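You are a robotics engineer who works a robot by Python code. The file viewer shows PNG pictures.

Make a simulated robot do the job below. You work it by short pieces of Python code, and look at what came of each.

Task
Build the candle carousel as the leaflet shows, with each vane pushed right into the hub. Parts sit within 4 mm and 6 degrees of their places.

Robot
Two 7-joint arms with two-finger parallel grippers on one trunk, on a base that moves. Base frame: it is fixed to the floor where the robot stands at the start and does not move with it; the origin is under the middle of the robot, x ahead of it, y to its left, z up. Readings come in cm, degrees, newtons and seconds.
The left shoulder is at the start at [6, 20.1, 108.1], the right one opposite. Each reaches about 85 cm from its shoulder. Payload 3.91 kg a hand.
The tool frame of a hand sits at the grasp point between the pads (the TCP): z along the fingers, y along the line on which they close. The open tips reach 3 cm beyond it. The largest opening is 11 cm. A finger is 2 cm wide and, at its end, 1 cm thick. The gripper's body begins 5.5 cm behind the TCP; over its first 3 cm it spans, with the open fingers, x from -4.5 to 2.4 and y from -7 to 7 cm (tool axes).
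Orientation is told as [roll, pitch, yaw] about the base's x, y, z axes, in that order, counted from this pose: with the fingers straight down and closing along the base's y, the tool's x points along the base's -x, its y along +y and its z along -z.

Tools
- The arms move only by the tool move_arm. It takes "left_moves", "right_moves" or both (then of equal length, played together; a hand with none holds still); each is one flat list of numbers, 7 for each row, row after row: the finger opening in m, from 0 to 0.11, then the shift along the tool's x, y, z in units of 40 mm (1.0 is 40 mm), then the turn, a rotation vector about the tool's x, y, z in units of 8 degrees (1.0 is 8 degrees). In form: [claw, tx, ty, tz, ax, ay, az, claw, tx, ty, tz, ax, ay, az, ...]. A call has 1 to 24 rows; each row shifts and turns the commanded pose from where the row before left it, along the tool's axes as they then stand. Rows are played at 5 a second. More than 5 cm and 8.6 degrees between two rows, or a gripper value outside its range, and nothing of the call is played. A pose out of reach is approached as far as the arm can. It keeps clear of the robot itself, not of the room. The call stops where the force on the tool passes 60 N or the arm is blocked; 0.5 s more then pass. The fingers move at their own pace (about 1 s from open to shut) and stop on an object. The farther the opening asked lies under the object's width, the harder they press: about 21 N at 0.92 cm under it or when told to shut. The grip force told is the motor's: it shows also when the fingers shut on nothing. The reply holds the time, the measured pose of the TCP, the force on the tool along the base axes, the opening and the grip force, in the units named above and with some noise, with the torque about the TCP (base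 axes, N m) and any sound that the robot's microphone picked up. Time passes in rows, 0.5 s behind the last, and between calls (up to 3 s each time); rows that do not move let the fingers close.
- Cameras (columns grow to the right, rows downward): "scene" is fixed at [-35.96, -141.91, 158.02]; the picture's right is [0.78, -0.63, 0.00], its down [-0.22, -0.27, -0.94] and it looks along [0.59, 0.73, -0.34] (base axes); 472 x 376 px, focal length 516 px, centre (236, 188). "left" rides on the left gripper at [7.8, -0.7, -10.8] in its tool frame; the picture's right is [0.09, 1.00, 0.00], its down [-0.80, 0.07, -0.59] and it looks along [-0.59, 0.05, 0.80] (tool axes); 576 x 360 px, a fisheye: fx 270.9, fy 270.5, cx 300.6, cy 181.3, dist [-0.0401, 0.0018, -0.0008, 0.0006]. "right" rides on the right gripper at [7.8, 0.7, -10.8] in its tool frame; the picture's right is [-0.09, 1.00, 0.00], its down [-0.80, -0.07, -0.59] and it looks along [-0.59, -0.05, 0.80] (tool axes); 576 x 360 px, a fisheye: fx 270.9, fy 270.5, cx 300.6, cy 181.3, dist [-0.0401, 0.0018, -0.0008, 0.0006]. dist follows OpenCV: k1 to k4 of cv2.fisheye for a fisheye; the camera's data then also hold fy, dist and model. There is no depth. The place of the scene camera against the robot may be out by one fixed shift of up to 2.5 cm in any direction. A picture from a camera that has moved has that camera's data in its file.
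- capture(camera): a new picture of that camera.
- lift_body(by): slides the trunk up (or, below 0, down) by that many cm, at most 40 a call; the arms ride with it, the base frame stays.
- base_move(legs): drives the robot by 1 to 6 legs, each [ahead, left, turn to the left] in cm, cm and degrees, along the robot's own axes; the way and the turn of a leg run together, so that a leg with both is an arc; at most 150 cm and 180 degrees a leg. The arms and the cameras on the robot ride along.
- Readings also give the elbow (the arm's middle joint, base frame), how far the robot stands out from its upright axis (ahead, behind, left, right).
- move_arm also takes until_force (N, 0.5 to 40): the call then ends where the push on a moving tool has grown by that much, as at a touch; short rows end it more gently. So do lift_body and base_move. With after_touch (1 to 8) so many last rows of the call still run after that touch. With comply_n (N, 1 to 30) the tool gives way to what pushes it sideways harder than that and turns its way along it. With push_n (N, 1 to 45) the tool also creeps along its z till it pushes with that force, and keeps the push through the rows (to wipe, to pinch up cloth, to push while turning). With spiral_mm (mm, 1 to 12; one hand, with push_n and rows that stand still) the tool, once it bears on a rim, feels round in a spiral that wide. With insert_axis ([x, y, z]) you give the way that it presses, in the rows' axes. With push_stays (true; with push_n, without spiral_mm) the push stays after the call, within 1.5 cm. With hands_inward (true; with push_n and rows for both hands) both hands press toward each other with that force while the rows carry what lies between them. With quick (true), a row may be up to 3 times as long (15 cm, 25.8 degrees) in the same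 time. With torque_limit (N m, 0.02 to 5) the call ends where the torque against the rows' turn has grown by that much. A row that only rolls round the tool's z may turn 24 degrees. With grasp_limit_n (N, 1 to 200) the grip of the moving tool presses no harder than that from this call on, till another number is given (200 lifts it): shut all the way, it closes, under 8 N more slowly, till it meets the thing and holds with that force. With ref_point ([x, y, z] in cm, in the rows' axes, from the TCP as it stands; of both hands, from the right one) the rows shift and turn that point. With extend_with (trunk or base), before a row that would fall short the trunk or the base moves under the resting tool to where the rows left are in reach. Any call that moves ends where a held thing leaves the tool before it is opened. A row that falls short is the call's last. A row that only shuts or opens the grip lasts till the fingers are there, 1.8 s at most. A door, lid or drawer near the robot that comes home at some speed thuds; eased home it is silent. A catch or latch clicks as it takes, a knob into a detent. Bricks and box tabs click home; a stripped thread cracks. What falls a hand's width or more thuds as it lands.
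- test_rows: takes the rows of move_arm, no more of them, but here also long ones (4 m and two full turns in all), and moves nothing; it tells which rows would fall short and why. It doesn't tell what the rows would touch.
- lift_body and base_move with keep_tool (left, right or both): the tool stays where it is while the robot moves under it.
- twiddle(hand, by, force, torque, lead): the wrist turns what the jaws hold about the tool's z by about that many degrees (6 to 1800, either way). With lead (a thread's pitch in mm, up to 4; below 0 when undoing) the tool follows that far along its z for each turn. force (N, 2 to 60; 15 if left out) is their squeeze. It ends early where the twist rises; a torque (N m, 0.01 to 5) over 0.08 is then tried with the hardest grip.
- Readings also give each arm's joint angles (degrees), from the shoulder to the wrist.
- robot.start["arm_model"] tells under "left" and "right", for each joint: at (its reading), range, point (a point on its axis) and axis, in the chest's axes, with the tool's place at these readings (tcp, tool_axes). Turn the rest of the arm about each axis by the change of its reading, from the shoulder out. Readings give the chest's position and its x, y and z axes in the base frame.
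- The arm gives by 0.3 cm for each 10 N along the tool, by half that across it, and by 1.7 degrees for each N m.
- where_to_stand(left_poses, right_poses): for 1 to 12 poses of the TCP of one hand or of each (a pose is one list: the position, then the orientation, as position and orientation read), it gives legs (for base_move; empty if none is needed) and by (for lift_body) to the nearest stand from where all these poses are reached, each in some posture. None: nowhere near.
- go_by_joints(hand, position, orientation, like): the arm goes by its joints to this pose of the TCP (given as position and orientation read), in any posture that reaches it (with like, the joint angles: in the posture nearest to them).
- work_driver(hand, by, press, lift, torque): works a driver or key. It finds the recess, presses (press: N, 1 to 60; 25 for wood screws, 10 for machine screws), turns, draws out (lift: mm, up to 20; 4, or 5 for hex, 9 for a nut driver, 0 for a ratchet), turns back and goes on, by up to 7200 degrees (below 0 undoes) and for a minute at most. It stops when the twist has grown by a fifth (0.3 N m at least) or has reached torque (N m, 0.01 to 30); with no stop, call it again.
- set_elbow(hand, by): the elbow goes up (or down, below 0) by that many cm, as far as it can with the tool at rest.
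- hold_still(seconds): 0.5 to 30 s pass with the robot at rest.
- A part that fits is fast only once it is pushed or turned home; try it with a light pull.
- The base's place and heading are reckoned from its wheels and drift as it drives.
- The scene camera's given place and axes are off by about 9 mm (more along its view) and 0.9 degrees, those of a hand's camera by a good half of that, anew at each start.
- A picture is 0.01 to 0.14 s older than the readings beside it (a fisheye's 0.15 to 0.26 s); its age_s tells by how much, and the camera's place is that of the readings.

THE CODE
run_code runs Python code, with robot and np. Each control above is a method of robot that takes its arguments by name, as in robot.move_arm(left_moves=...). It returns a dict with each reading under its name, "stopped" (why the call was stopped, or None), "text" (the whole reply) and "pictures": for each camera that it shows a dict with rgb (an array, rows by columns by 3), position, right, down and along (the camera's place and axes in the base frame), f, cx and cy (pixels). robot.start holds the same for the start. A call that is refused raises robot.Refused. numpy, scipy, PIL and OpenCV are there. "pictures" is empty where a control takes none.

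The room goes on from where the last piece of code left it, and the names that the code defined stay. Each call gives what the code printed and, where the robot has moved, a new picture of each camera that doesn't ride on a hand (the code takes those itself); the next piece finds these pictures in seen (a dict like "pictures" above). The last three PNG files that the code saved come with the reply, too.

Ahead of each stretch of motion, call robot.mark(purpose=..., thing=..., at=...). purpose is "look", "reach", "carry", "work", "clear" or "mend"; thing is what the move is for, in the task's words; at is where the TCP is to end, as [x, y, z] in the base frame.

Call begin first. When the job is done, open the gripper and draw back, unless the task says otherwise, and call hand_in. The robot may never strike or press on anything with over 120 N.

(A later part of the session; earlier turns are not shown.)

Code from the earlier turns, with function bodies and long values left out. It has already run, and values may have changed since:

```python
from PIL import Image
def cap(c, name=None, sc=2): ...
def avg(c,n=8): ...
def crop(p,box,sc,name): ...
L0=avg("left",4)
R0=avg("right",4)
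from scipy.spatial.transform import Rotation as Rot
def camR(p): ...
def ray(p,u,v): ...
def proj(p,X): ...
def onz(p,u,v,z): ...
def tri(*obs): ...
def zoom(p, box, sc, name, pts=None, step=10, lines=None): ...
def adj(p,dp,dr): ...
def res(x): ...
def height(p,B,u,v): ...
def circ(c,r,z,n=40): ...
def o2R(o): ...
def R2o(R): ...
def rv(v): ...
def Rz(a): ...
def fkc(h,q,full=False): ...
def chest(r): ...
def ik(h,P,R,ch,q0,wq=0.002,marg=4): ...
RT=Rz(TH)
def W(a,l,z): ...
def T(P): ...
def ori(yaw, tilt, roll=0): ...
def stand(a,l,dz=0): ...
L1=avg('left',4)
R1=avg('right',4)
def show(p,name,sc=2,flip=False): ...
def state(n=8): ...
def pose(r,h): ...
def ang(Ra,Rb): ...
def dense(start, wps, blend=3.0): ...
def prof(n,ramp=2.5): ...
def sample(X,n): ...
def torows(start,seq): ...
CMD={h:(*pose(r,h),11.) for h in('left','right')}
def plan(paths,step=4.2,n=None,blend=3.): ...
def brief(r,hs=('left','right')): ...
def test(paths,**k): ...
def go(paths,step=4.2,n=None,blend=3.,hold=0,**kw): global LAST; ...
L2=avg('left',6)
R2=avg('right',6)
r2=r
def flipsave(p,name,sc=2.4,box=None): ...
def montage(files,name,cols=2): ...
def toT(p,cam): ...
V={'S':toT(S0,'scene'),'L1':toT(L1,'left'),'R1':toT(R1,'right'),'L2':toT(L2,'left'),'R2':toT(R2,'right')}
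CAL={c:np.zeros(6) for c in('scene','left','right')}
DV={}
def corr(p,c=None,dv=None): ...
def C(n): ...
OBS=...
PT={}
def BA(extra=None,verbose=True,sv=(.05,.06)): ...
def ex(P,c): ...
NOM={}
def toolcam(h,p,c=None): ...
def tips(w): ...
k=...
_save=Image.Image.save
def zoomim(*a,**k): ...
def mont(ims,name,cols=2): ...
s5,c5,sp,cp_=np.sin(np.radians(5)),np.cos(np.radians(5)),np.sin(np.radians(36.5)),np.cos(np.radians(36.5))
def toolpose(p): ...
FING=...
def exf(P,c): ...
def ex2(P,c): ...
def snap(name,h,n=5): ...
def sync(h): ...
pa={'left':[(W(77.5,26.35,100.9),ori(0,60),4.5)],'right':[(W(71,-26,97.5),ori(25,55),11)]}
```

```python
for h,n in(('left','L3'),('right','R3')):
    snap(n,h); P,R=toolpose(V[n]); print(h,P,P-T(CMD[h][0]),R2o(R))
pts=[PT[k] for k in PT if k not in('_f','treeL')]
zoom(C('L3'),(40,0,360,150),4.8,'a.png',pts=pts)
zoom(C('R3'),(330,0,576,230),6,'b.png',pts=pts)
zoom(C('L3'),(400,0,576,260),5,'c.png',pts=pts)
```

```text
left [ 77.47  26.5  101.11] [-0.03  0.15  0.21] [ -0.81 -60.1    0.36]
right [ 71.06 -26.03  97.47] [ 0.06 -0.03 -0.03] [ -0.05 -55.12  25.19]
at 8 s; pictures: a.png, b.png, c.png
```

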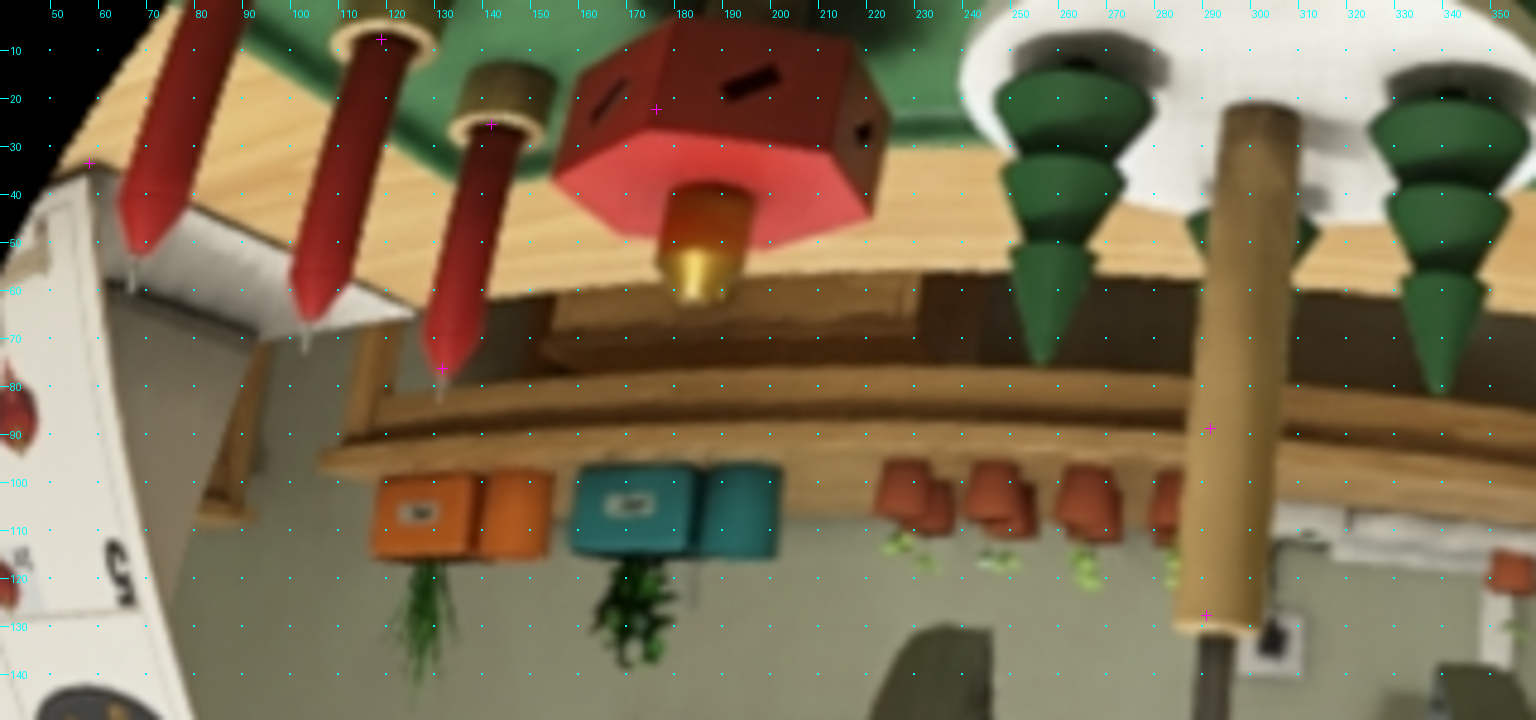

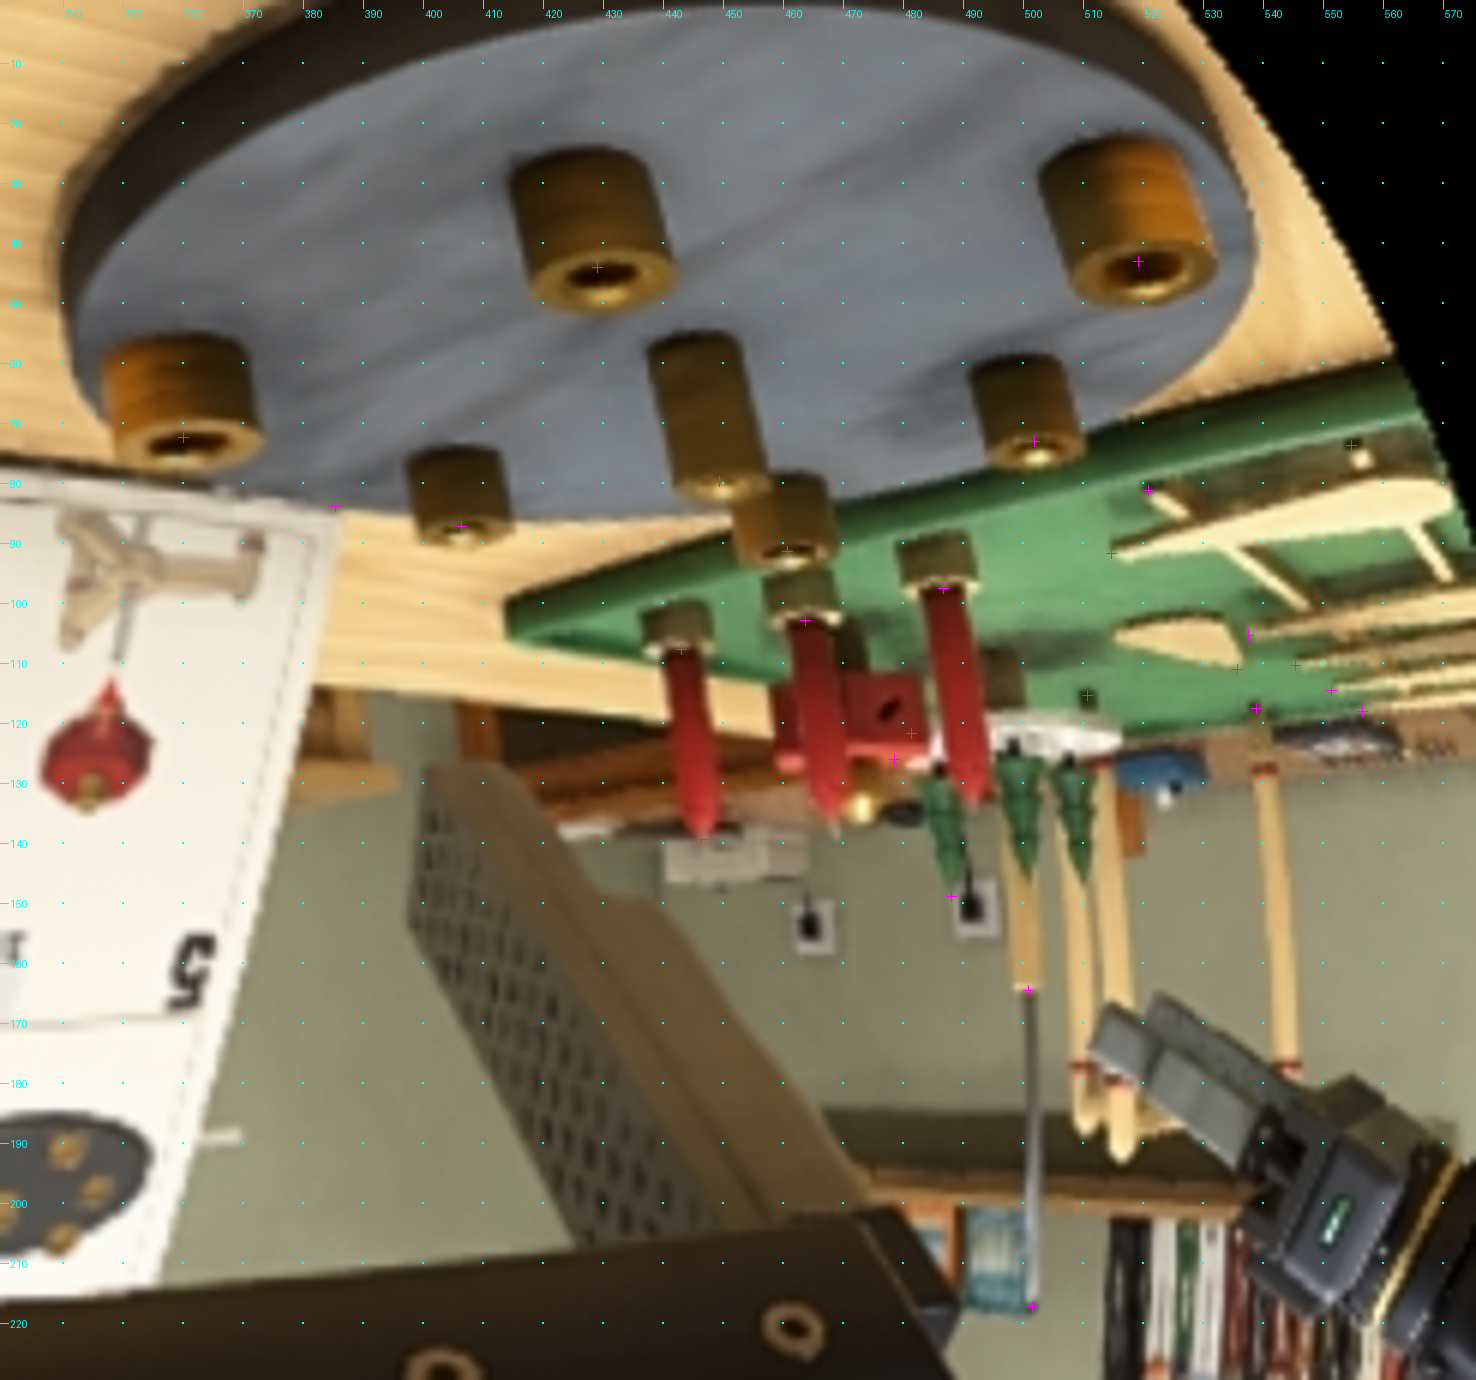

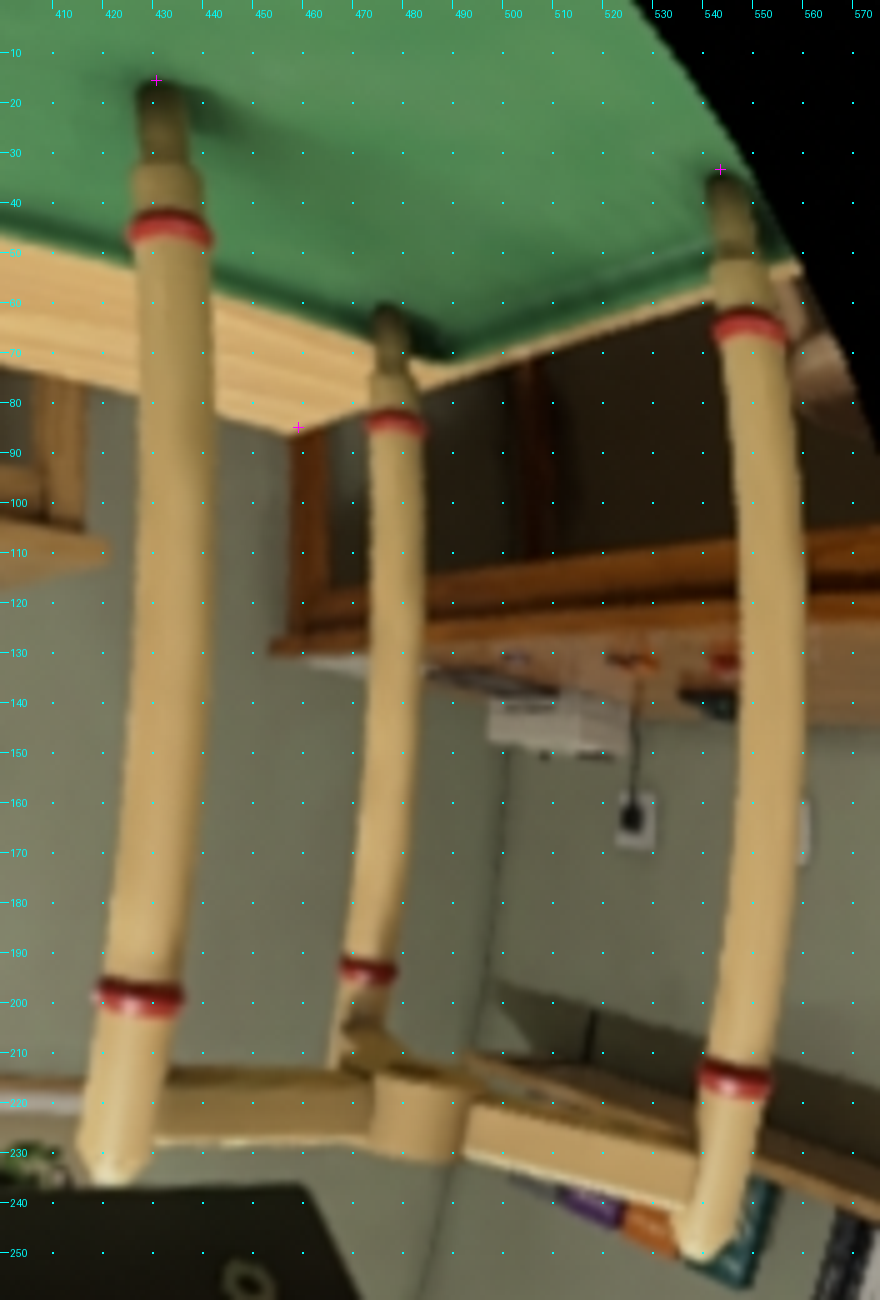

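```python
def add(v,**k):
    for n,(a,b) in k.items(): OBS[n]=[o for o in OBS.get(n,[]) if o[0]!=v]+[(v,a,b)]
PT.pop('treeL',None)
add('L3',sleevetop=(293,130.7),h2=(119.2,8.7),h3=(142.7,26.7),k3=(131.3,78),k2=(103.8,66),k1=(67.8,52.7),hubc=(175.5,26.3),legR=(431.7,17),legL=(544,35),tabFL=(457.5,86.3),treeL=(339.2,81.7),treeR=(256.3,75.7),Rlo=(433.7,46.5),Rhi=(427.2,198.5),Flo=(478.7,84.5),Fhi=(473,193.5),Llo=(549.3,66),Lhi=(546.5,215.3))
add('L2',Rlo=(378.6,75.7),Flo=(421.7,105),Llo=(457.2,67.8),Lhi=(476.3,156.7),k1=(162.6,59),k2=(174.8,80.7),treeL=(320.4,92.5),treeR=(275,89.2))
add('R1',Rlo=(521.7,193),Rhi=(546.2,227.5),Llo=(549.3,173.6),Fhi=(555.3,237.5))
add('R3',Llo=(540.5,127.7),Lhi=(544,177),Rhi=(516,179.7),Fhi=(509.7,177.3),sR=(430,46),cN=(520,44.7),cR=(360.7,73.7),sF=(406.7,87.7),C=(449.8,80.4),sL=(502.2,74.5),cL=(461,91.7),h1=(486.7,97.3),h2=(463.7,102.7),h3=(443,107.5),k3=(446.3,139),k2=(468.3,136),k1=(492.7,133.3),sleevetop=(500.6,164.3),rodtop=(501.4,218),leafL=(386,84.5),v0t=(514.7,92.2),v1t=(536.3,110.7),leafR=(72.5,86),treeR=(500.8,146.5),treeL=(510.3,147.5))
add('S',Llo=(214.4,163.7),Lhi=(213.8,132.7),Rlo=(237.3,168.8),Rhi=(237.2,137),Flo=(240.8,160),Fhi=(240.6,129.7))
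FING.append(('left',4.5,[(337.8,138),(245.9,131),(332.7,163),(246.3,158)]))
def ex3(P,c):
    r=ex2(P,c)
    for k in'RFL': r+=list((P[k+'lo']-P[k+'hi'])[:2]/.03)
    for k in('lo','hi'): r+=[(P['R'+k][2]-P['F'+k][2])/.02,(P['R'+k][2]-P['L'+k][2])/.02]
    return r
BA(ex3,sv=(.09,.1)); print(DV)
```

```text
cost 153.85749528618598 dof 242
scene [ 0.37  1.61 -1.05 -0.36 -0.45  0.29] +- [0.36 0.35 0.52 0.1  0.11 0.14]
left [ 0.56 -0.02 -0.15 -0.18  0.02  0.22] +- [0.03 0.04 0.08 0.11 0.1  0.06]
right [-0.72  0.24 -1.29 -0.3   0.23 -0.19] +- [0.04 0.05 0.08 0.11 0.09 0.07]
cN [ 63.65 -10.    88.18] [0.08 0.07 0.07] R1:0.2 L1:0.5 S:0.3 R3:0.2
sR [ 69.88 -15.51  88.15] [0.09 0.06 0.07] R1:0.4 L1:0.2 S:0.2 R3:0.1
sL [68.73 -3.49 88.16] [0.09 0.06 0.07] R1:0.3 L1:0.8 L2:0.2 S:0.2 R3:0.3
C [72.81 -9.19 89.18] [0.08 0.05 0.07] R1:0.1 L2:0.1 R2:0.1 S:0.3 R3:0.1
cR [ 78.06 -16.74  88.18] [0.1  0.06 0.07] R1:0.2 L1:0.7 L2:0.5 R2:0.3 S:0.2 R3:0.3
sF [79.79 -8.59 88.14] [0.1  0.06 0.07] R1:0.2 L2:0.1 R2:0.4 S:0.2 R3:0.1
cL [76.72 -0.82 88.16] [0.09 0.06 0.07] R1:0.2 L1:0.9 L2:0.1 R2:0.5 S:0.3 R3:0.1
v1t [75.59 35.51 86.26] [0.12 0.09 0.11] L1:0.3 L2:0.1 R1:0.2 R3:0.4
v0t [72.31 10.32 87.02] [0.1  0.08 0.08] L1:0.2 R1:0.4 S:0.4 R3:0.1
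v2t [72.12 24.83 87.01] [0.11 0.09 0.08] L1:0.0 R1:0.1 S:0.2
v3t [72.05 32.12 87.02] [0.11 0.1  0.08] L1:0.3 R1:0.4 S:0.1
v4t [71.95 39.27 87.01] [0.11 0.1  0.08] L2:0.0 R1:0.0 S:0.2
v5t [71.83 46.52 87.01] [0.12 0.12 0.08] L2:0.1 R1:0.2 S:0.4
rail0 [63.55  6.65 86.65] [0.11 0.07 0.14] L1:0.1 R1:0.2
rail1 [69.6   6.76 86.66] [0.12 0.07 0.14] L1:0.1 R1:0.1
legR [84.68 38.41 85.62] [0.17 0.11 0.12] L1:0.7 L2:0.3 R1:0.7 L3:0.2
legL [78.59 49.05 85.61] [0.14 0.17 0.12] L2:0.1 R1:0.8 S:0.3 L3:0.3
rodtop [ 83.93  26.48 110.1 ] [0.12 0.07 0.07] L2:0.4 R1:0.1 R3:1.1
sleevetop [84.06 26.48 98.27] [0.11 0.07 0.07] L2:0.2 R1:0.1 S:0.2 L3:0.1 R3:0.3
treeF [87.21 26.26 94.61] [0.22 0.28 0.14] R1:0.1 R2:0.1 S:0.4
h1 [77.65  9.38 87.15] [0.09 0.06 0.07] L1:0.6 L2:0.2 R2:0.6 R3:0.1
h2 [82.7   9.43 87.15] [0.1  0.07 0.07] L2:0.1 R2:0.1 L3:0.1 R3:0.1
h3 [87.68  9.47 87.15] [0.11 0.07 0.07] L2:0.6 R2:0.4 L3:0.1 R3:0.1
k3 [87.76  9.44 93.07] [0.1  0.07 0.07] L2:0.4 R2:0.1 S:0.3 L3:0.2 R3:0.2
hubc [82.73 16.41 90.19] [0.15 0.08 0.1 ] L1:0.6 L2:0.4 L3:0.2
leafL [86.59 -5.78 85.32] [0.11 0.07 0.08] L2:0.4 R2:0.5 R1:0.9 L1:0.3 R3:0.4
leafR [ 87.22 -47.93  85.3 ] [0.15 0.12 0.08] R2:0.1 L1:0.2 S:0.3 R3:0.3
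tabR [ 46.55 -55.23  84.9 ] [0.14 0.15 0.11] R1:0.1 S:0.1
tabL [45.16 55.05 84.9 ] [0.13 0.19 0.12] L1:0.2 S:0.4
tabFL [105.19  55.67  84.9 ] [0.27 0.24 0.12] L2:1.3 R1:0.2 S:0.7 L3:0.9
_f [0.96 0.34 3.09] [0.01 0.02 0.05] 
k2 [82.71  9.42 93.03] [0.1  0.07 0.07] L3:0.3 L2:0.6 R3:0.2
k1 [77.58  9.48 93.11] [0.09 0.07 0.07] L3:0.0 L2:0.2 R3:0.3
treeL [82.33 29.35 94.65] [0.13 0.07 0.07] L3:0.2 L2:0.4 R3:0.2
treeR [82.46 23.63 94.64] [0.12 0.06 0.07] L3:0.2 L2:0.1 R3:0.4
Rlo [84.46 38.22 89.01] [0.12 0.09 0.08] L3:0.2 L2:0.1 R1:0.4 S:0.1
Rhi [ 84.46  38.22 102.64] [0.12 0.09 0.07] L3:0.2 R1:0.5 R3:0.3 S:0.1
Flo [90.68 48.7  89.01] [0.15 0.14 0.09] L3:0.3 L2:0.3 S:0.4
Fhi [ 90.69  48.69 102.63] [0.14 0.14 0.07] L3:0.2 R1:0.7 R3:0.4 S:0.3
Llo [78.44 48.8  89.02] [0.11 0.12 0.09] L3:0.5 L2:0.2 R1:0.4 R3:0.5 S:0.1
Lhi [ 78.44  48.8  102.64] [0.11 0.12 0.07] L3:0.3 L2:0.2 R3:0.3 S:0.1
{'L1': array([-0.  , -0.12,  0.08,  0.14, -0.07, -0.02]), 'R1': array([-0.01, -0.13,  0.04,  0.14, -0.  , -0.01]), 'L2': array([ 0.11,  0.1 , -0.01, -0.11,  0.01, -0.01]), 'R2': array([-0.06,  0.1 , -0.  , -0.06, -0.  , -0.06]), 'L3': array([-0.06, -0.02,  0.13, -0.02,  0.07, -0.05]), 'R3': array([ 0.03,  0.07,  0.01, -0.13,  0.04,  0.06])}
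at 8 s; pictures: none, as the robot has not moved
```

```python
c=robot.capture(camera='left'); print(c['text'],c['taken'])
r=robot.hold_still(seconds=0.5); LAST=r; brief(r)
for h,n in(('left','L3b'),('right','R3b')):
    snap(n,h); P,R=toolpose(V[n]); print(h,P,P-T(CMD[h][0]),R2o(R))
mont([zoomim(V['L3'],(220,110,380,180),8),zoomim(V['L3b'],(220,110,380,180),8)],'a.png',1)
print(np.abs(V['L3']['rgb'].astype(float)-V['L3b']['rgb']).mean(),np.abs(V['R3']['rgb'].astype(float)-V['R3b']['rgb']).mean())
```

```text
taken 
t 8.4 stopped: None
left T [ 77.68  26.48 100.98] err [0.18 0.13 0.08] dR [-0.4  -0.1  -0.39] F [0.53 0.76 0.4 ] M [ 0.04  0.01 -0.02] w 4.48 0.0 q [  -0.   34.    3.  112. -154.   29.  140.]
right T [ 71.08 -26.13  97.41] err [ 0.08 -0.13 -0.09] dR [ 0.08 -0.18  0.1 ] F [-0.95  0.06  0.3 ] M [-0.03 -0.01  0.  ] w 11.02 0.1 q [ 76.  45.  65. 109. -50.  10. -23.]
left [ 77.47  26.5  101.1 ] [-0.03  0.15  0.2 ] [ -0.82 -60.09   0.4 ]
right [ 71.06 -26.03  97.47] [ 0.06 -0.03 -0.03] [ -0.06 -55.11  25.2 ]
2.6450778034979425 9.975409915123457
at 8 s; pictures: scene, a.png
```

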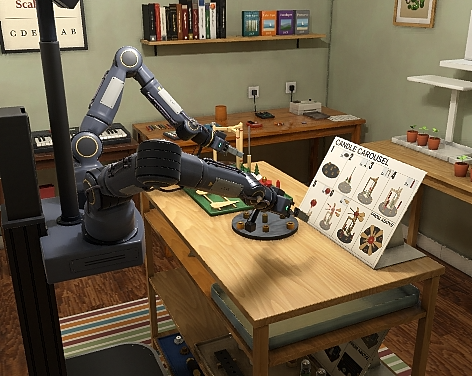

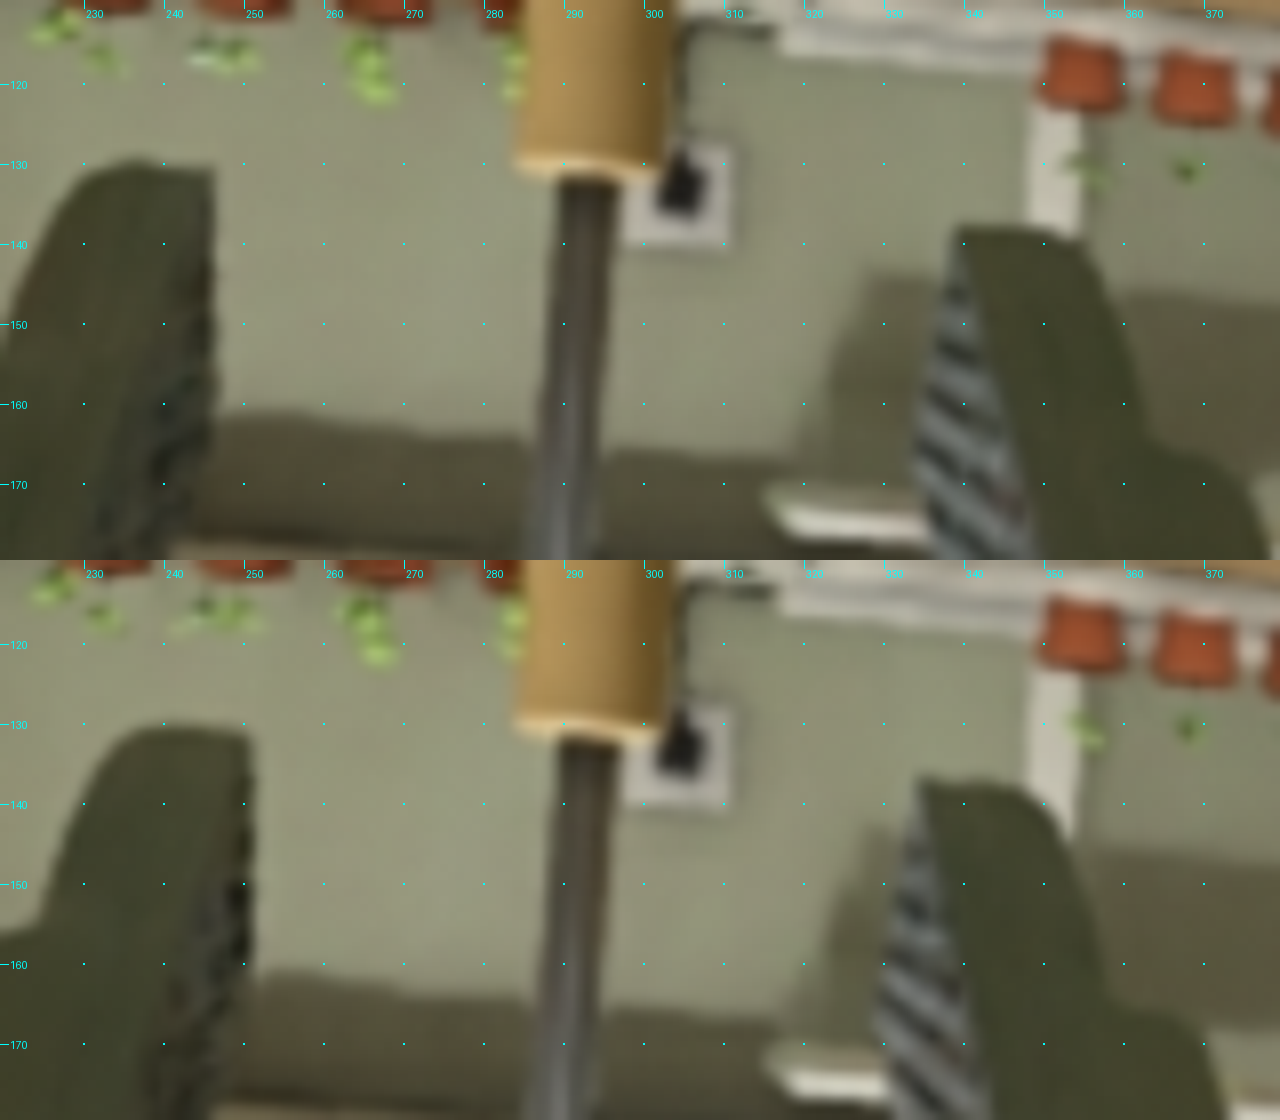

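```python
FING=[FING[0],FING[2],('left',4.48,[(334,136.8),(251,131),(328.7,163),(251.3,158)])]
RD={'L1':([56.24,4.6,116.55],[.1,0,-14.2]),'R1':([46.66,-32.04,118.61],[0,-.1,-14.5]),'L2':(r2['left_position'],r2['left_orientation']),'R2':(r2['right_position'],r2['right_orientation']),'L3':(r['left_position'],r['left_orientation']),'R3':(r['right_position'],r['right_orientation'])}
RAW={k:dict(V[k]) for k in RD}
def setpose(p,P,R):
    q=dict(p);h=p['cam']; q['position']=P+R@NOM[h][0]; q['right'],q['down'],q['along']=NOM[h][1]@R.T; return q
def mix(Pa,Ra,Pb,Rb,w): return Pa+(Pb-Pa)*w, Rot.from_rotvec(Rot.from_matrix(Rb@Ra.T).as_rotvec()*w).as_matrix()@Ra
for w in(1,0,.5):
    for k in RD: V[k]=setpose(RAW[k],*mix(*toolpose(RAW[k]),T(RD[k][0]),RT.T@o2R(RD[k][1]),w))
    print('w',w); BA(ex3,sv=(.08,.1),verbose=False); print(PT['_f'],PT['C'],PT['sleevetop']); print(np.array(list(DV.values())))
```

```text
w 1
cost 100.93149097739179 dof 234
scene [ 0.43  1.67 -0.5  -0.35 -0.3   0.23] +- [0.36 0.34 0.51 0.1  0.11 0.14]
left [ 0.53 -0.06  0.45 -0.28 -0.01  0.25] +- [0.03 0.04 0.07 0.11 0.1  0.07]
right [-0.67  0.18 -0.63 -0.41  0.17 -0.17] +- [0.03 0.05 0.07 0.11 0.09 0.07]
[0.93 0.07 2.98] [73.4  -9.16 89.06] [84.69 26.45 98.14]
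[[ 0.02 -0.01 -0.03  0.03 -0.06 -0.01]
 [ 0.    0.05  0.02 -0.03  0.03  0.01]
 [ 0.02 -0.05  0.03 -0.04 -0.04  0.06]
 [ 0.09  0.04  0.   -0.02 -0.01  0.04]
 [-0.04 -0.05 -0.02  0.05  0.07 -0.09]
 [-0.04  0.02 -0.06 -0.04  0.04 -0.04]]
w 0
cost 105.03812666317431 dof 234
scene [ 0.71  1.65 -0.12 -0.35 -0.42  0.19] +- [0.36 0.34 0.51 0.1  0.11 0.14]
left [ 0.52 -0.07  0.44 -0.32  0.02  0.19] +- [0.03 0.04 0.07 0.11 0.1  0.07]
right [-0.7   0.18 -0.66 -0.45  0.29 -0.19] +- [0.03 0.05 0.07 0.11 0.09 0.07]
[0.93 0.07 2.97] [73.3  -9.12 89.13] [84.48 26.44 98.2 ]
[[-0.04  0.02  0.03  0.   -0.1  -0.04]
 [ 0.06  0.02  0.02  0.02  0.04  0.01]
 [ 0.08  0.08 -0.05 -0.08  0.   -0.  ]
 [ 0.03  0.05 -0.06 -0.01  0.04 -0.04]
 [-0.08 -0.13  0.03  0.07  0.06 -0.03]
 [-0.04  0.   -0.04 -0.08  0.01  0.02]]
w 0.5
cost 101.01748951290429 dof 234
scene [ 0.57  1.66 -0.31 -0.35 -0.36  0.21] +- [0.36 0.34 0.51 0.1  0.11 0.14]
left [ 0.53 -0.06  0.45 -0.3   0.01  0.22] +- [0.03 0.04 0.07 0.11 0.1  0.07]
right [-0.69  0.18 -0.64 -0.43  0.23 -0.18] +- [0.03 0.05 0.07 0.11 0.09 0.07]
[0.93 0.07 2.98] [73.35 -9.14 89.09] [84.59 26.45 98.17]
[[-0.01  0.01 -0.    0.02 -0.08 -0.02]
 [ 0.03  0.03  0.02 -0.    0.03  0.01]
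 [ 0.05  0.01 -0.01 -0.06 -0.02  0.03]
 [ 0.06  0.05 -0.03 -0.02  0.02 -0.  ]
 [-0.06 -0.09  0.01  0.06  0.06 -0.06]
 [-0.04  0.01 -0.05 -0.06  0.02 -0.01]]
at 8 s; pictures: none, as the robot has not moved
```

```python
def best(h,p=None):
    p=p or toT(robot.capture(camera=h)['pictures'][h],h); P,R=pose(LAST,h); return mix(*toolpose(p),T(P),RT.T@R,.5)
def snap(name,h,n=3):
    p=toT(avg(h,n),h); V[name]=setpose(p,*best(h,p)); DV.pop(name,None); return C(name)
def resync(*hs):
    for h in hs:
        P,R=best(h); CMD[h]=(RT@P,RT@R,CMD[h][2])
def where(h):
    P,R=best(h); o=R2o(R); print(h,'at',P,'rpy',o,'vs cmd',P-T(CMD[h][0]),np.degrees(Rot.from_matrix(R@(RT.T@CMD[h][1]).T).as_rotvec())); return P,R
def grip(h,w,**kw):
    global LAST
    r=robot.move_arm(**{h+'_moves':[w/100,0,0,0,0,0,0]},**kw); LAST=r; CMD[h]=(CMD[h][0],CMD[h][1],w); brief(r,[h]); return r
resync('left')
g=W(83.7,26.45,97.3)
robot.mark(purpose="reach",thing="spindle",at=list(g))
r=go({'left':[(g,ori(0,60),3.2)]},step=2.5); where('left')
snap('L4','left')
r=grip('left',0); where('left'); snap('L5','left'); snap('R5','right')
mont([zoomim(C('L4'),(200,0,400,240),3.5,step=20),zoomim(C('L5'),(200,0,400,240),3.5,step=20)],'a.png')
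test({'left':[(g+[0,0,10.5],ori(0,60),0),(W(73,-7,107.5),ori(-33,60),0),(W(72.65,-8.65,102.3),ori(-35,60),0)]})
```

```text
t 10.3 stopped: None
left T [83.81 26.41 97.26] err [ 0.11 -0.04 -0.04] dR [0.25 0.1  0.13] F [-0.51 -0.03  0.9 ] M [-0.03  0.01  0.02] w 3.22 0.1 q [   1.   45.    3.   98. -154.   27.  137.]
["left joints allow a turn about the tool's z of: [330.0, -140.0]"]
left at [83.76 26.41 97.33] rpy [  0.39 -59.84  -0.17] vs cmd [ 0.06 -0.04  0.03] [0.2  0.16 0.17]
t 10.8 stopped: None
left T [83.82 26.4  97.25] err [ 0.12 -0.05 -0.05] dR [0.4  0.1  0.19] F [0.26 0.58 0.1 ] M [ 0.03  0.01 -0.02] w 1.35 21.0 q [   1.   45.    3.   98. -154.   27.  137.]
["left joints allow a turn about the tool's z of: [330.0, -140.0]"]
left at [83.78 26.4  97.32] rpy [  0.66 -59.81  -0.37] vs cmd [ 0.08 -0.05  0.02] [0.33 0.19 0.2 ]
15 every row is in reach
at 11 s; pictures: scene, a.png
```

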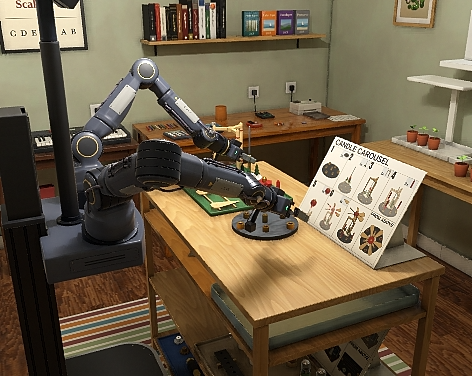

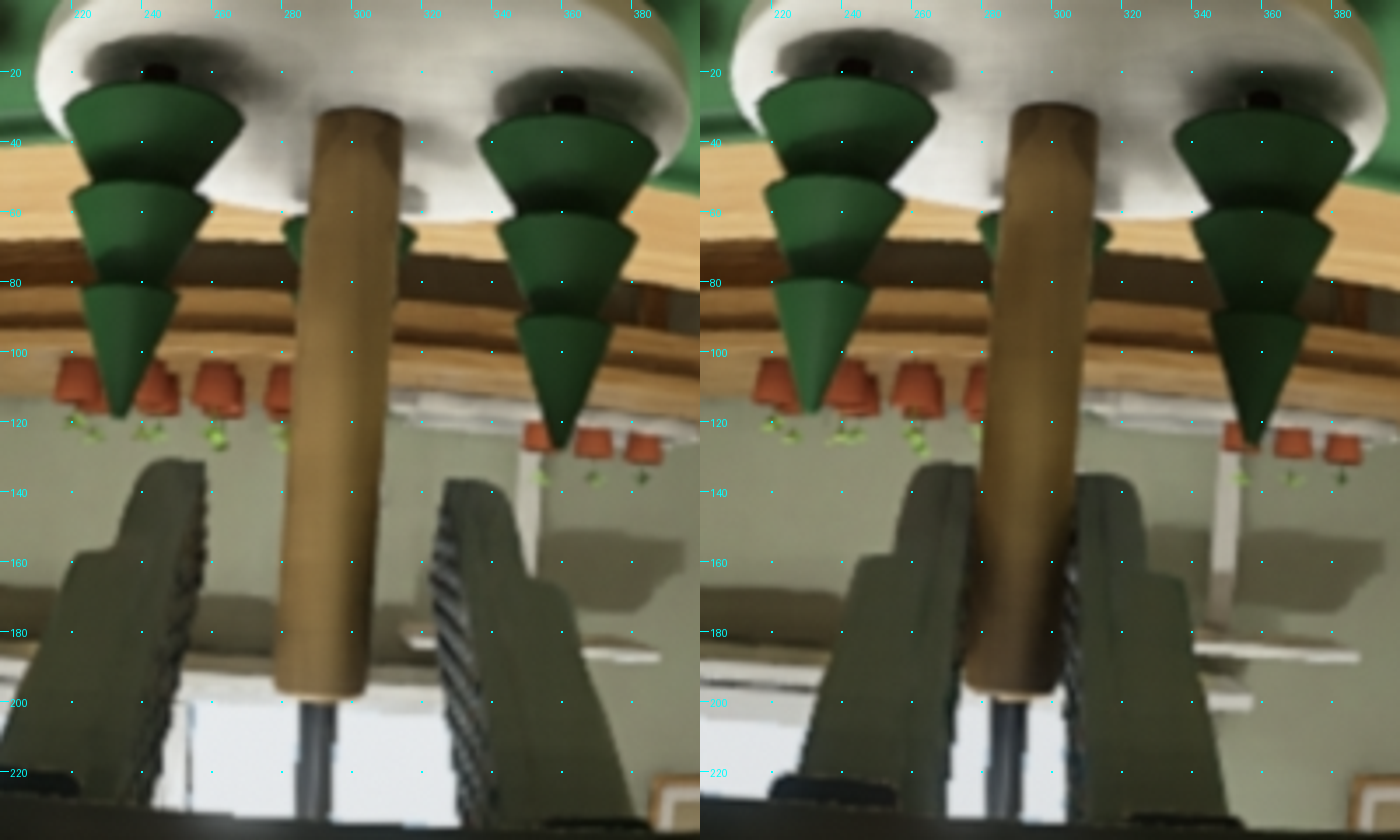

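```python
robot.mark(purpose="carry",thing="spindle",at=list(W(72.7,-8.68,98.3)))
r=go({'left':[(g+[0,0,5],ori(0,60),0),(W(83.3,25,108),ori(-2,60),0),(W(73.5,-4,107.5),ori(-31,60),0),(W(72.7,-8.68,102.4),ori(-35,60),0)]},step=3.8,blend=2.5); where('left')
snap('L6','left');snap('R6','right'); S6=toT(avg('scene',4),'scene'); V['S6']=S6
ax=[[*PT['C'][:2],z] for z in np.linspace(86,116,30)]
mont([zoomim(C('R6'),(380,30,540,260),5,lines=[ax]),zoomim(C('L6'),(200,0,400,240),4,lines=[ax],step=20)],'a.png')
zoom(C('S6'),(225,135,305,240),9,'b.png',lines=[ax])
```

```text
t 14.4 stopped: None
left T [ 72.94  -8.75 102.16] err [ 0.24 -0.07 -0.24] dR [ 0.48 -0.1   0.48] F [-0.75 -0.3  -2.  ] M [ 0.02 -0.   -0.01] w 1.34 20.5 q [ -31.   52.    8.   96. -140.   23.  125.]
["left joints allow a turn about the tool's z of: [330.0, -140.0]"]
left at [ 72.78  -8.78 102.2 ] rpy [  0.86 -59.81 -35.25] vs cmd [ 0.08 -0.1  -0.2 ] [ 0.46 -0.09  0.49]
at 14 s; pictures: scene, a.png, b.png
```

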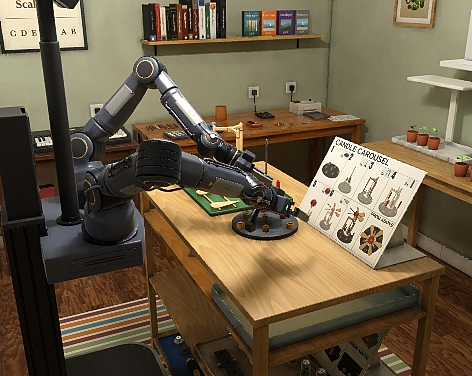

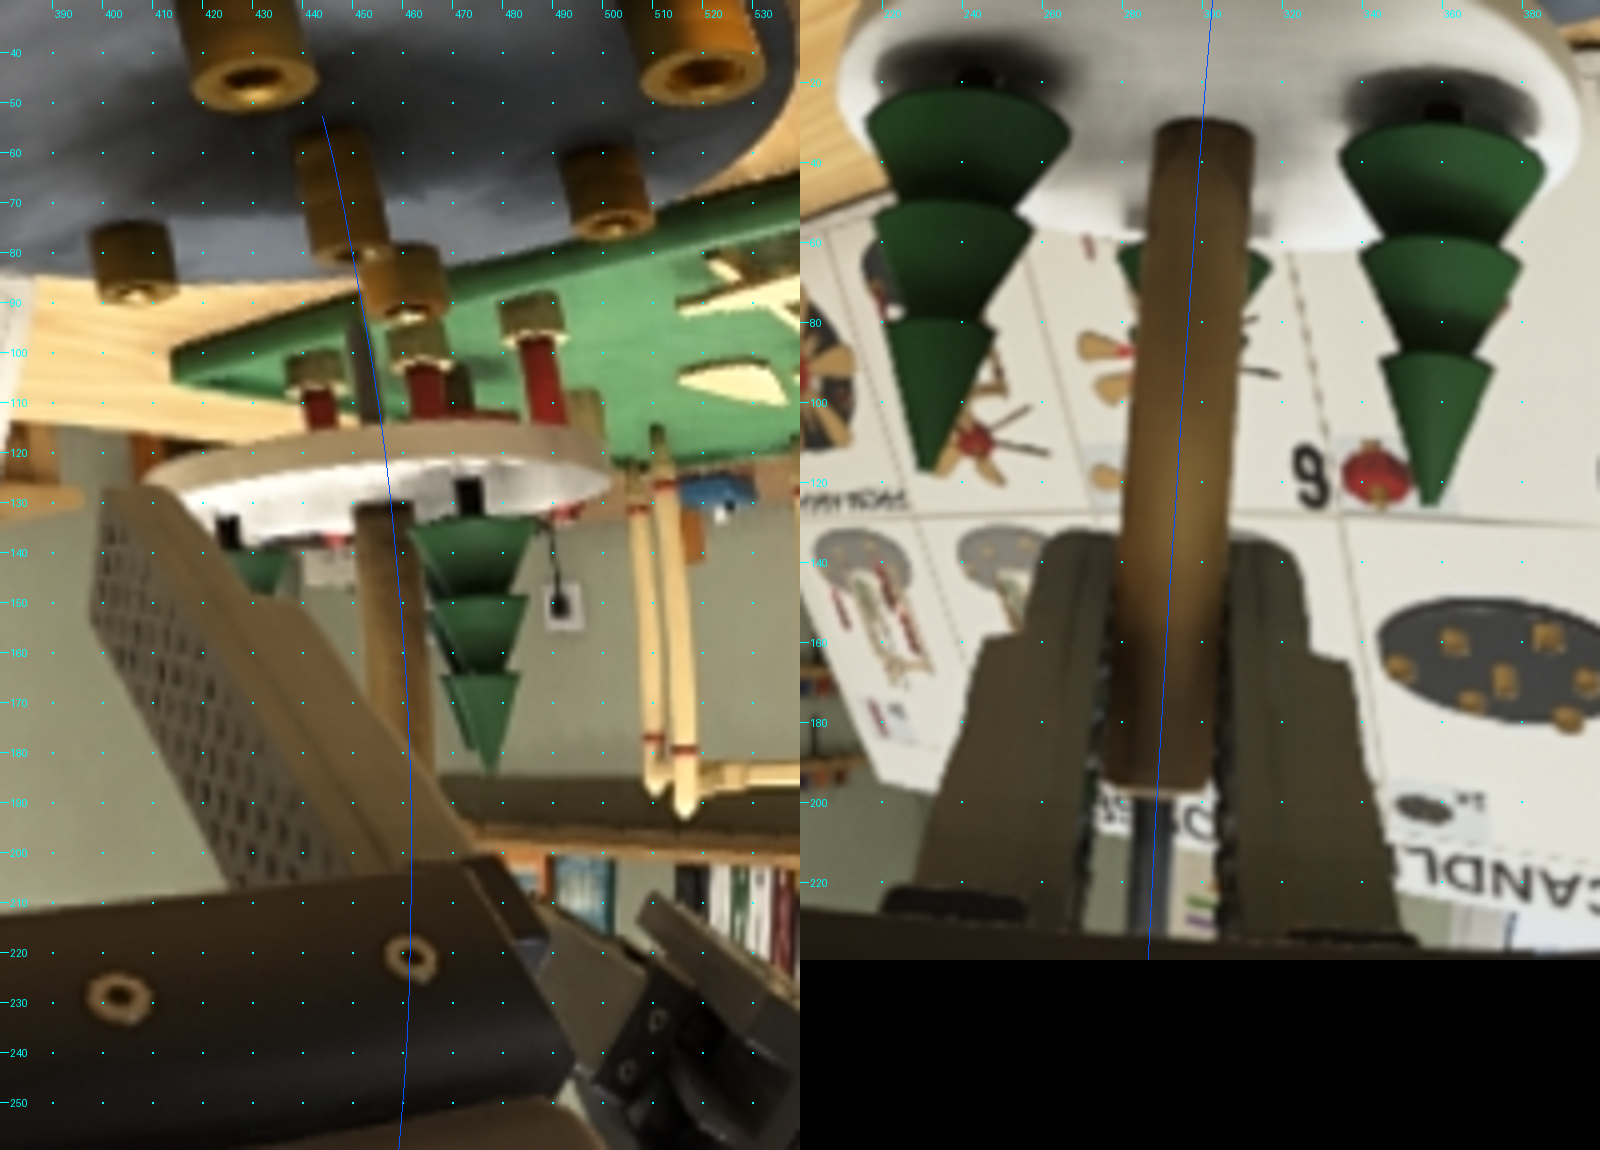

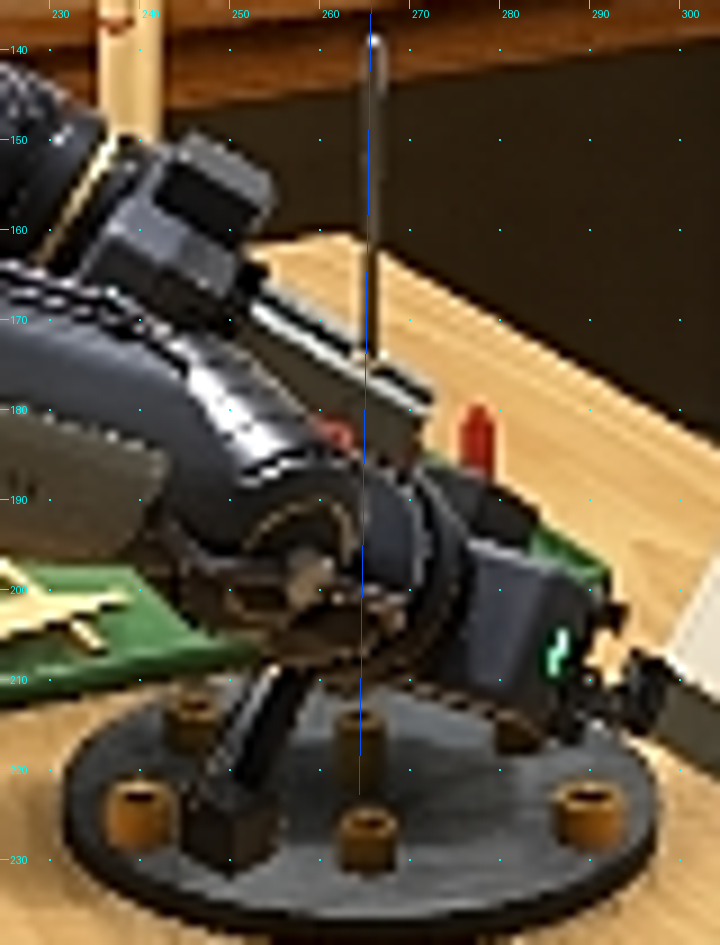

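```python
def rel(h,d,R=None,w=None):
    return (CMD[h][0]+RT@np.array(d,float),CMD[h][1] if R is None else R,CMD[h][2] if w is None else w)
r=go({'left':[rel('left',[-.12,.09,-.5]),rel('left',[-.12,.09,-4.8])]},step=.6,blend=.2,until_force=4); where('left')
snap('L7','left');snap('R7','right')
mont([zoomim(C('R7'),(380,30,540,260),5,lines=[ax]),zoomim(C('L7'),(200,0,400,240),4,lines=[ax],step=20)],'a.png')
```

```text
t 17.2 stopped: stopped in row 11 (left hand): the force on the tool changed by as much as was asked; the commanded pose now lies on the row's line, as far along as the tool got
left T [72.86 -8.73 98.  ] err [ 0.28 -0.14  0.4 ] dR [0.28 0.05 0.45] F [ 0.1  -0.39 -2.  ] M [-0.13  0.06 -0.01] w 1.34 21.0 q [ -26.   57.   12.   96. -148.   28.  128.]
["left joints allow a turn about the tool's z of: [330.0, -130.0]", "stopped in row 11 (left hand): the force on the tool changed by as much as was asked; the commanded pose now lies on the row's line, as far along as the tool got"]
left at [72.73 -8.75 98.13] rpy [  0.37 -59.8  -34.92] vs cmd [-0.13 -0.03  0.13] [-0.01  0.01 -0.05]
at 17 s; pictures: scene, a.png
```

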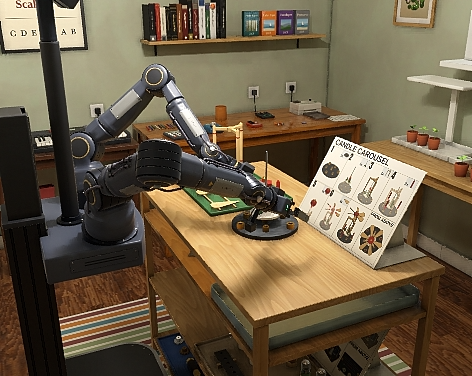

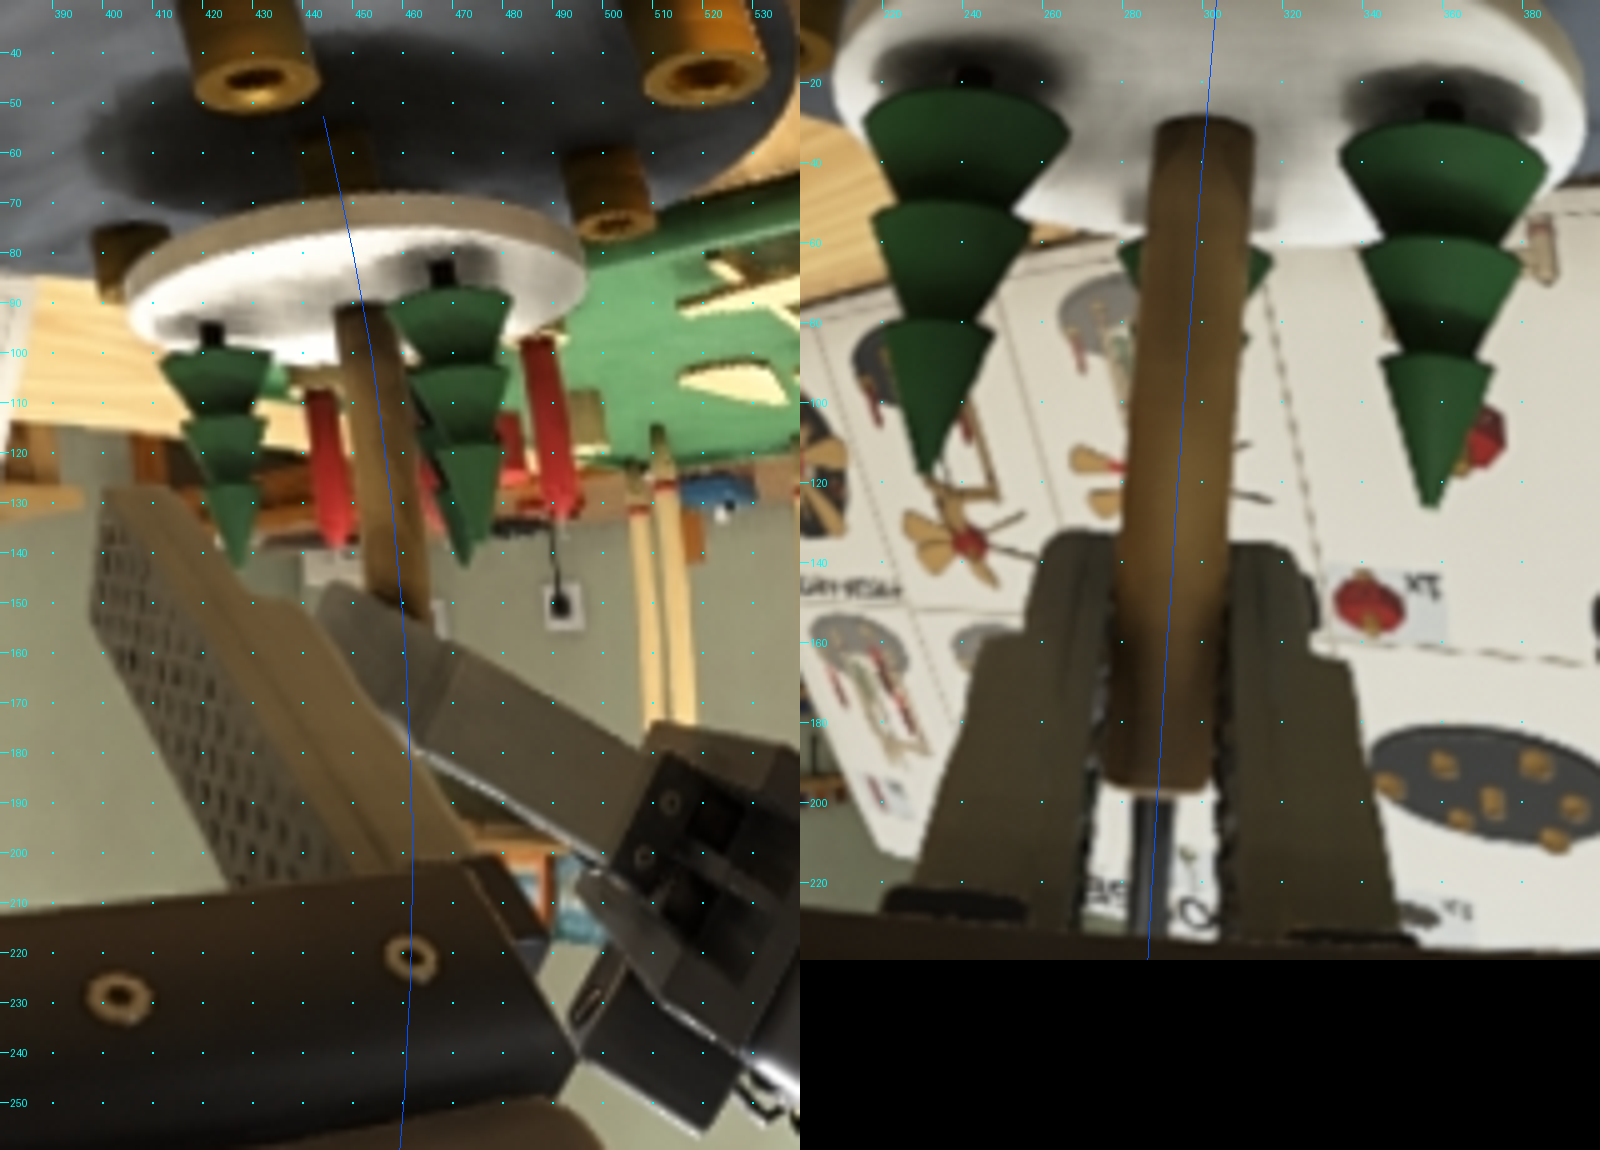

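```python
robot.mark(purpose="clear",thing="spindle",at=list(W(64,2,109)))
r=grip('left',3.5)
r=go({'left':[rel('left',[-4.2,2.9,3.2]),(W(64,2,109),ori(-35,50),4.5)]},hold=0); where('left')
snap('L8','left');snap('R8','right'); V['S8']=toT(avg('scene',4),'scene')
mont([zoomim(C('R8'),(380,30,540,260),5,lines=[ax]),zoomim(C('L8'),(140,0,340,240),4,lines=[ax],step=20)],'a.png')
zoom(C('S8'),(225,135,305,240),9,'b.png',lines=[ax])
print({k:PT[k] for k in('Rhi','Fhi','Lhi','C','sR','sL','sF','cN','cR','cL','legR')})
```

```text
t 17.9 stopped: None
left T [73.09 -8.59 98.25] err [0.22 0.13 0.25] dR [0.06 0.08 0.1 ] F [-0.48 -0.13  0.4 ] M [ 0.01 -0.04 -0.01] w 3.52 0.1 q [ -26.   57.   12.   96. -147.   28.  128.]
["left joints allow a turn about the tool's z of: [330.0, -130.0]"]
t 20.8 stopped: None
left T [ 63.87   2.04 109.16] err [-0.13  0.04  0.16] dR [-0.11 -0.04 -0.48] F [0.16 0.56 0.9 ] M [ 0.01 -0.02 -0.01] w 4.46 0.1 q [ -70.   30.  -44.  115. -106.   -8.  104.]
["left joints allow a turn about the tool's z of: [330.0, -70.0]"]
left at [ 63.87   2.05 109.22] rpy [ -0.08 -50.06 -35.27] vs cmd [-0.13  0.05  0.22] [-0.08 -0.01 -0.34]
{'Rhi': array([ 85.  ,  38.14, 102.52]), 'Fhi': array([ 91.22,  48.58, 102.52]), 'Lhi': array([ 79.  ,  48.69, 102.53]), 'C': array([73.35, -9.14, 89.09]), 'sR': array([ 70.43, -15.43,  88.07]), 'sL': array([69.29, -3.45, 88.08]), 'sF': array([80.32, -8.54, 88.06]), 'cN': array([64.22, -9.94, 88.09]), 'cR': array([ 78.58, -16.67,  88.1 ]), 'cL': array([77.26, -0.78, 88.08]), 'legR': array([85.24, 38.33, 85.56])}
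at 21 s; pictures: scene, a.png, b.png
```

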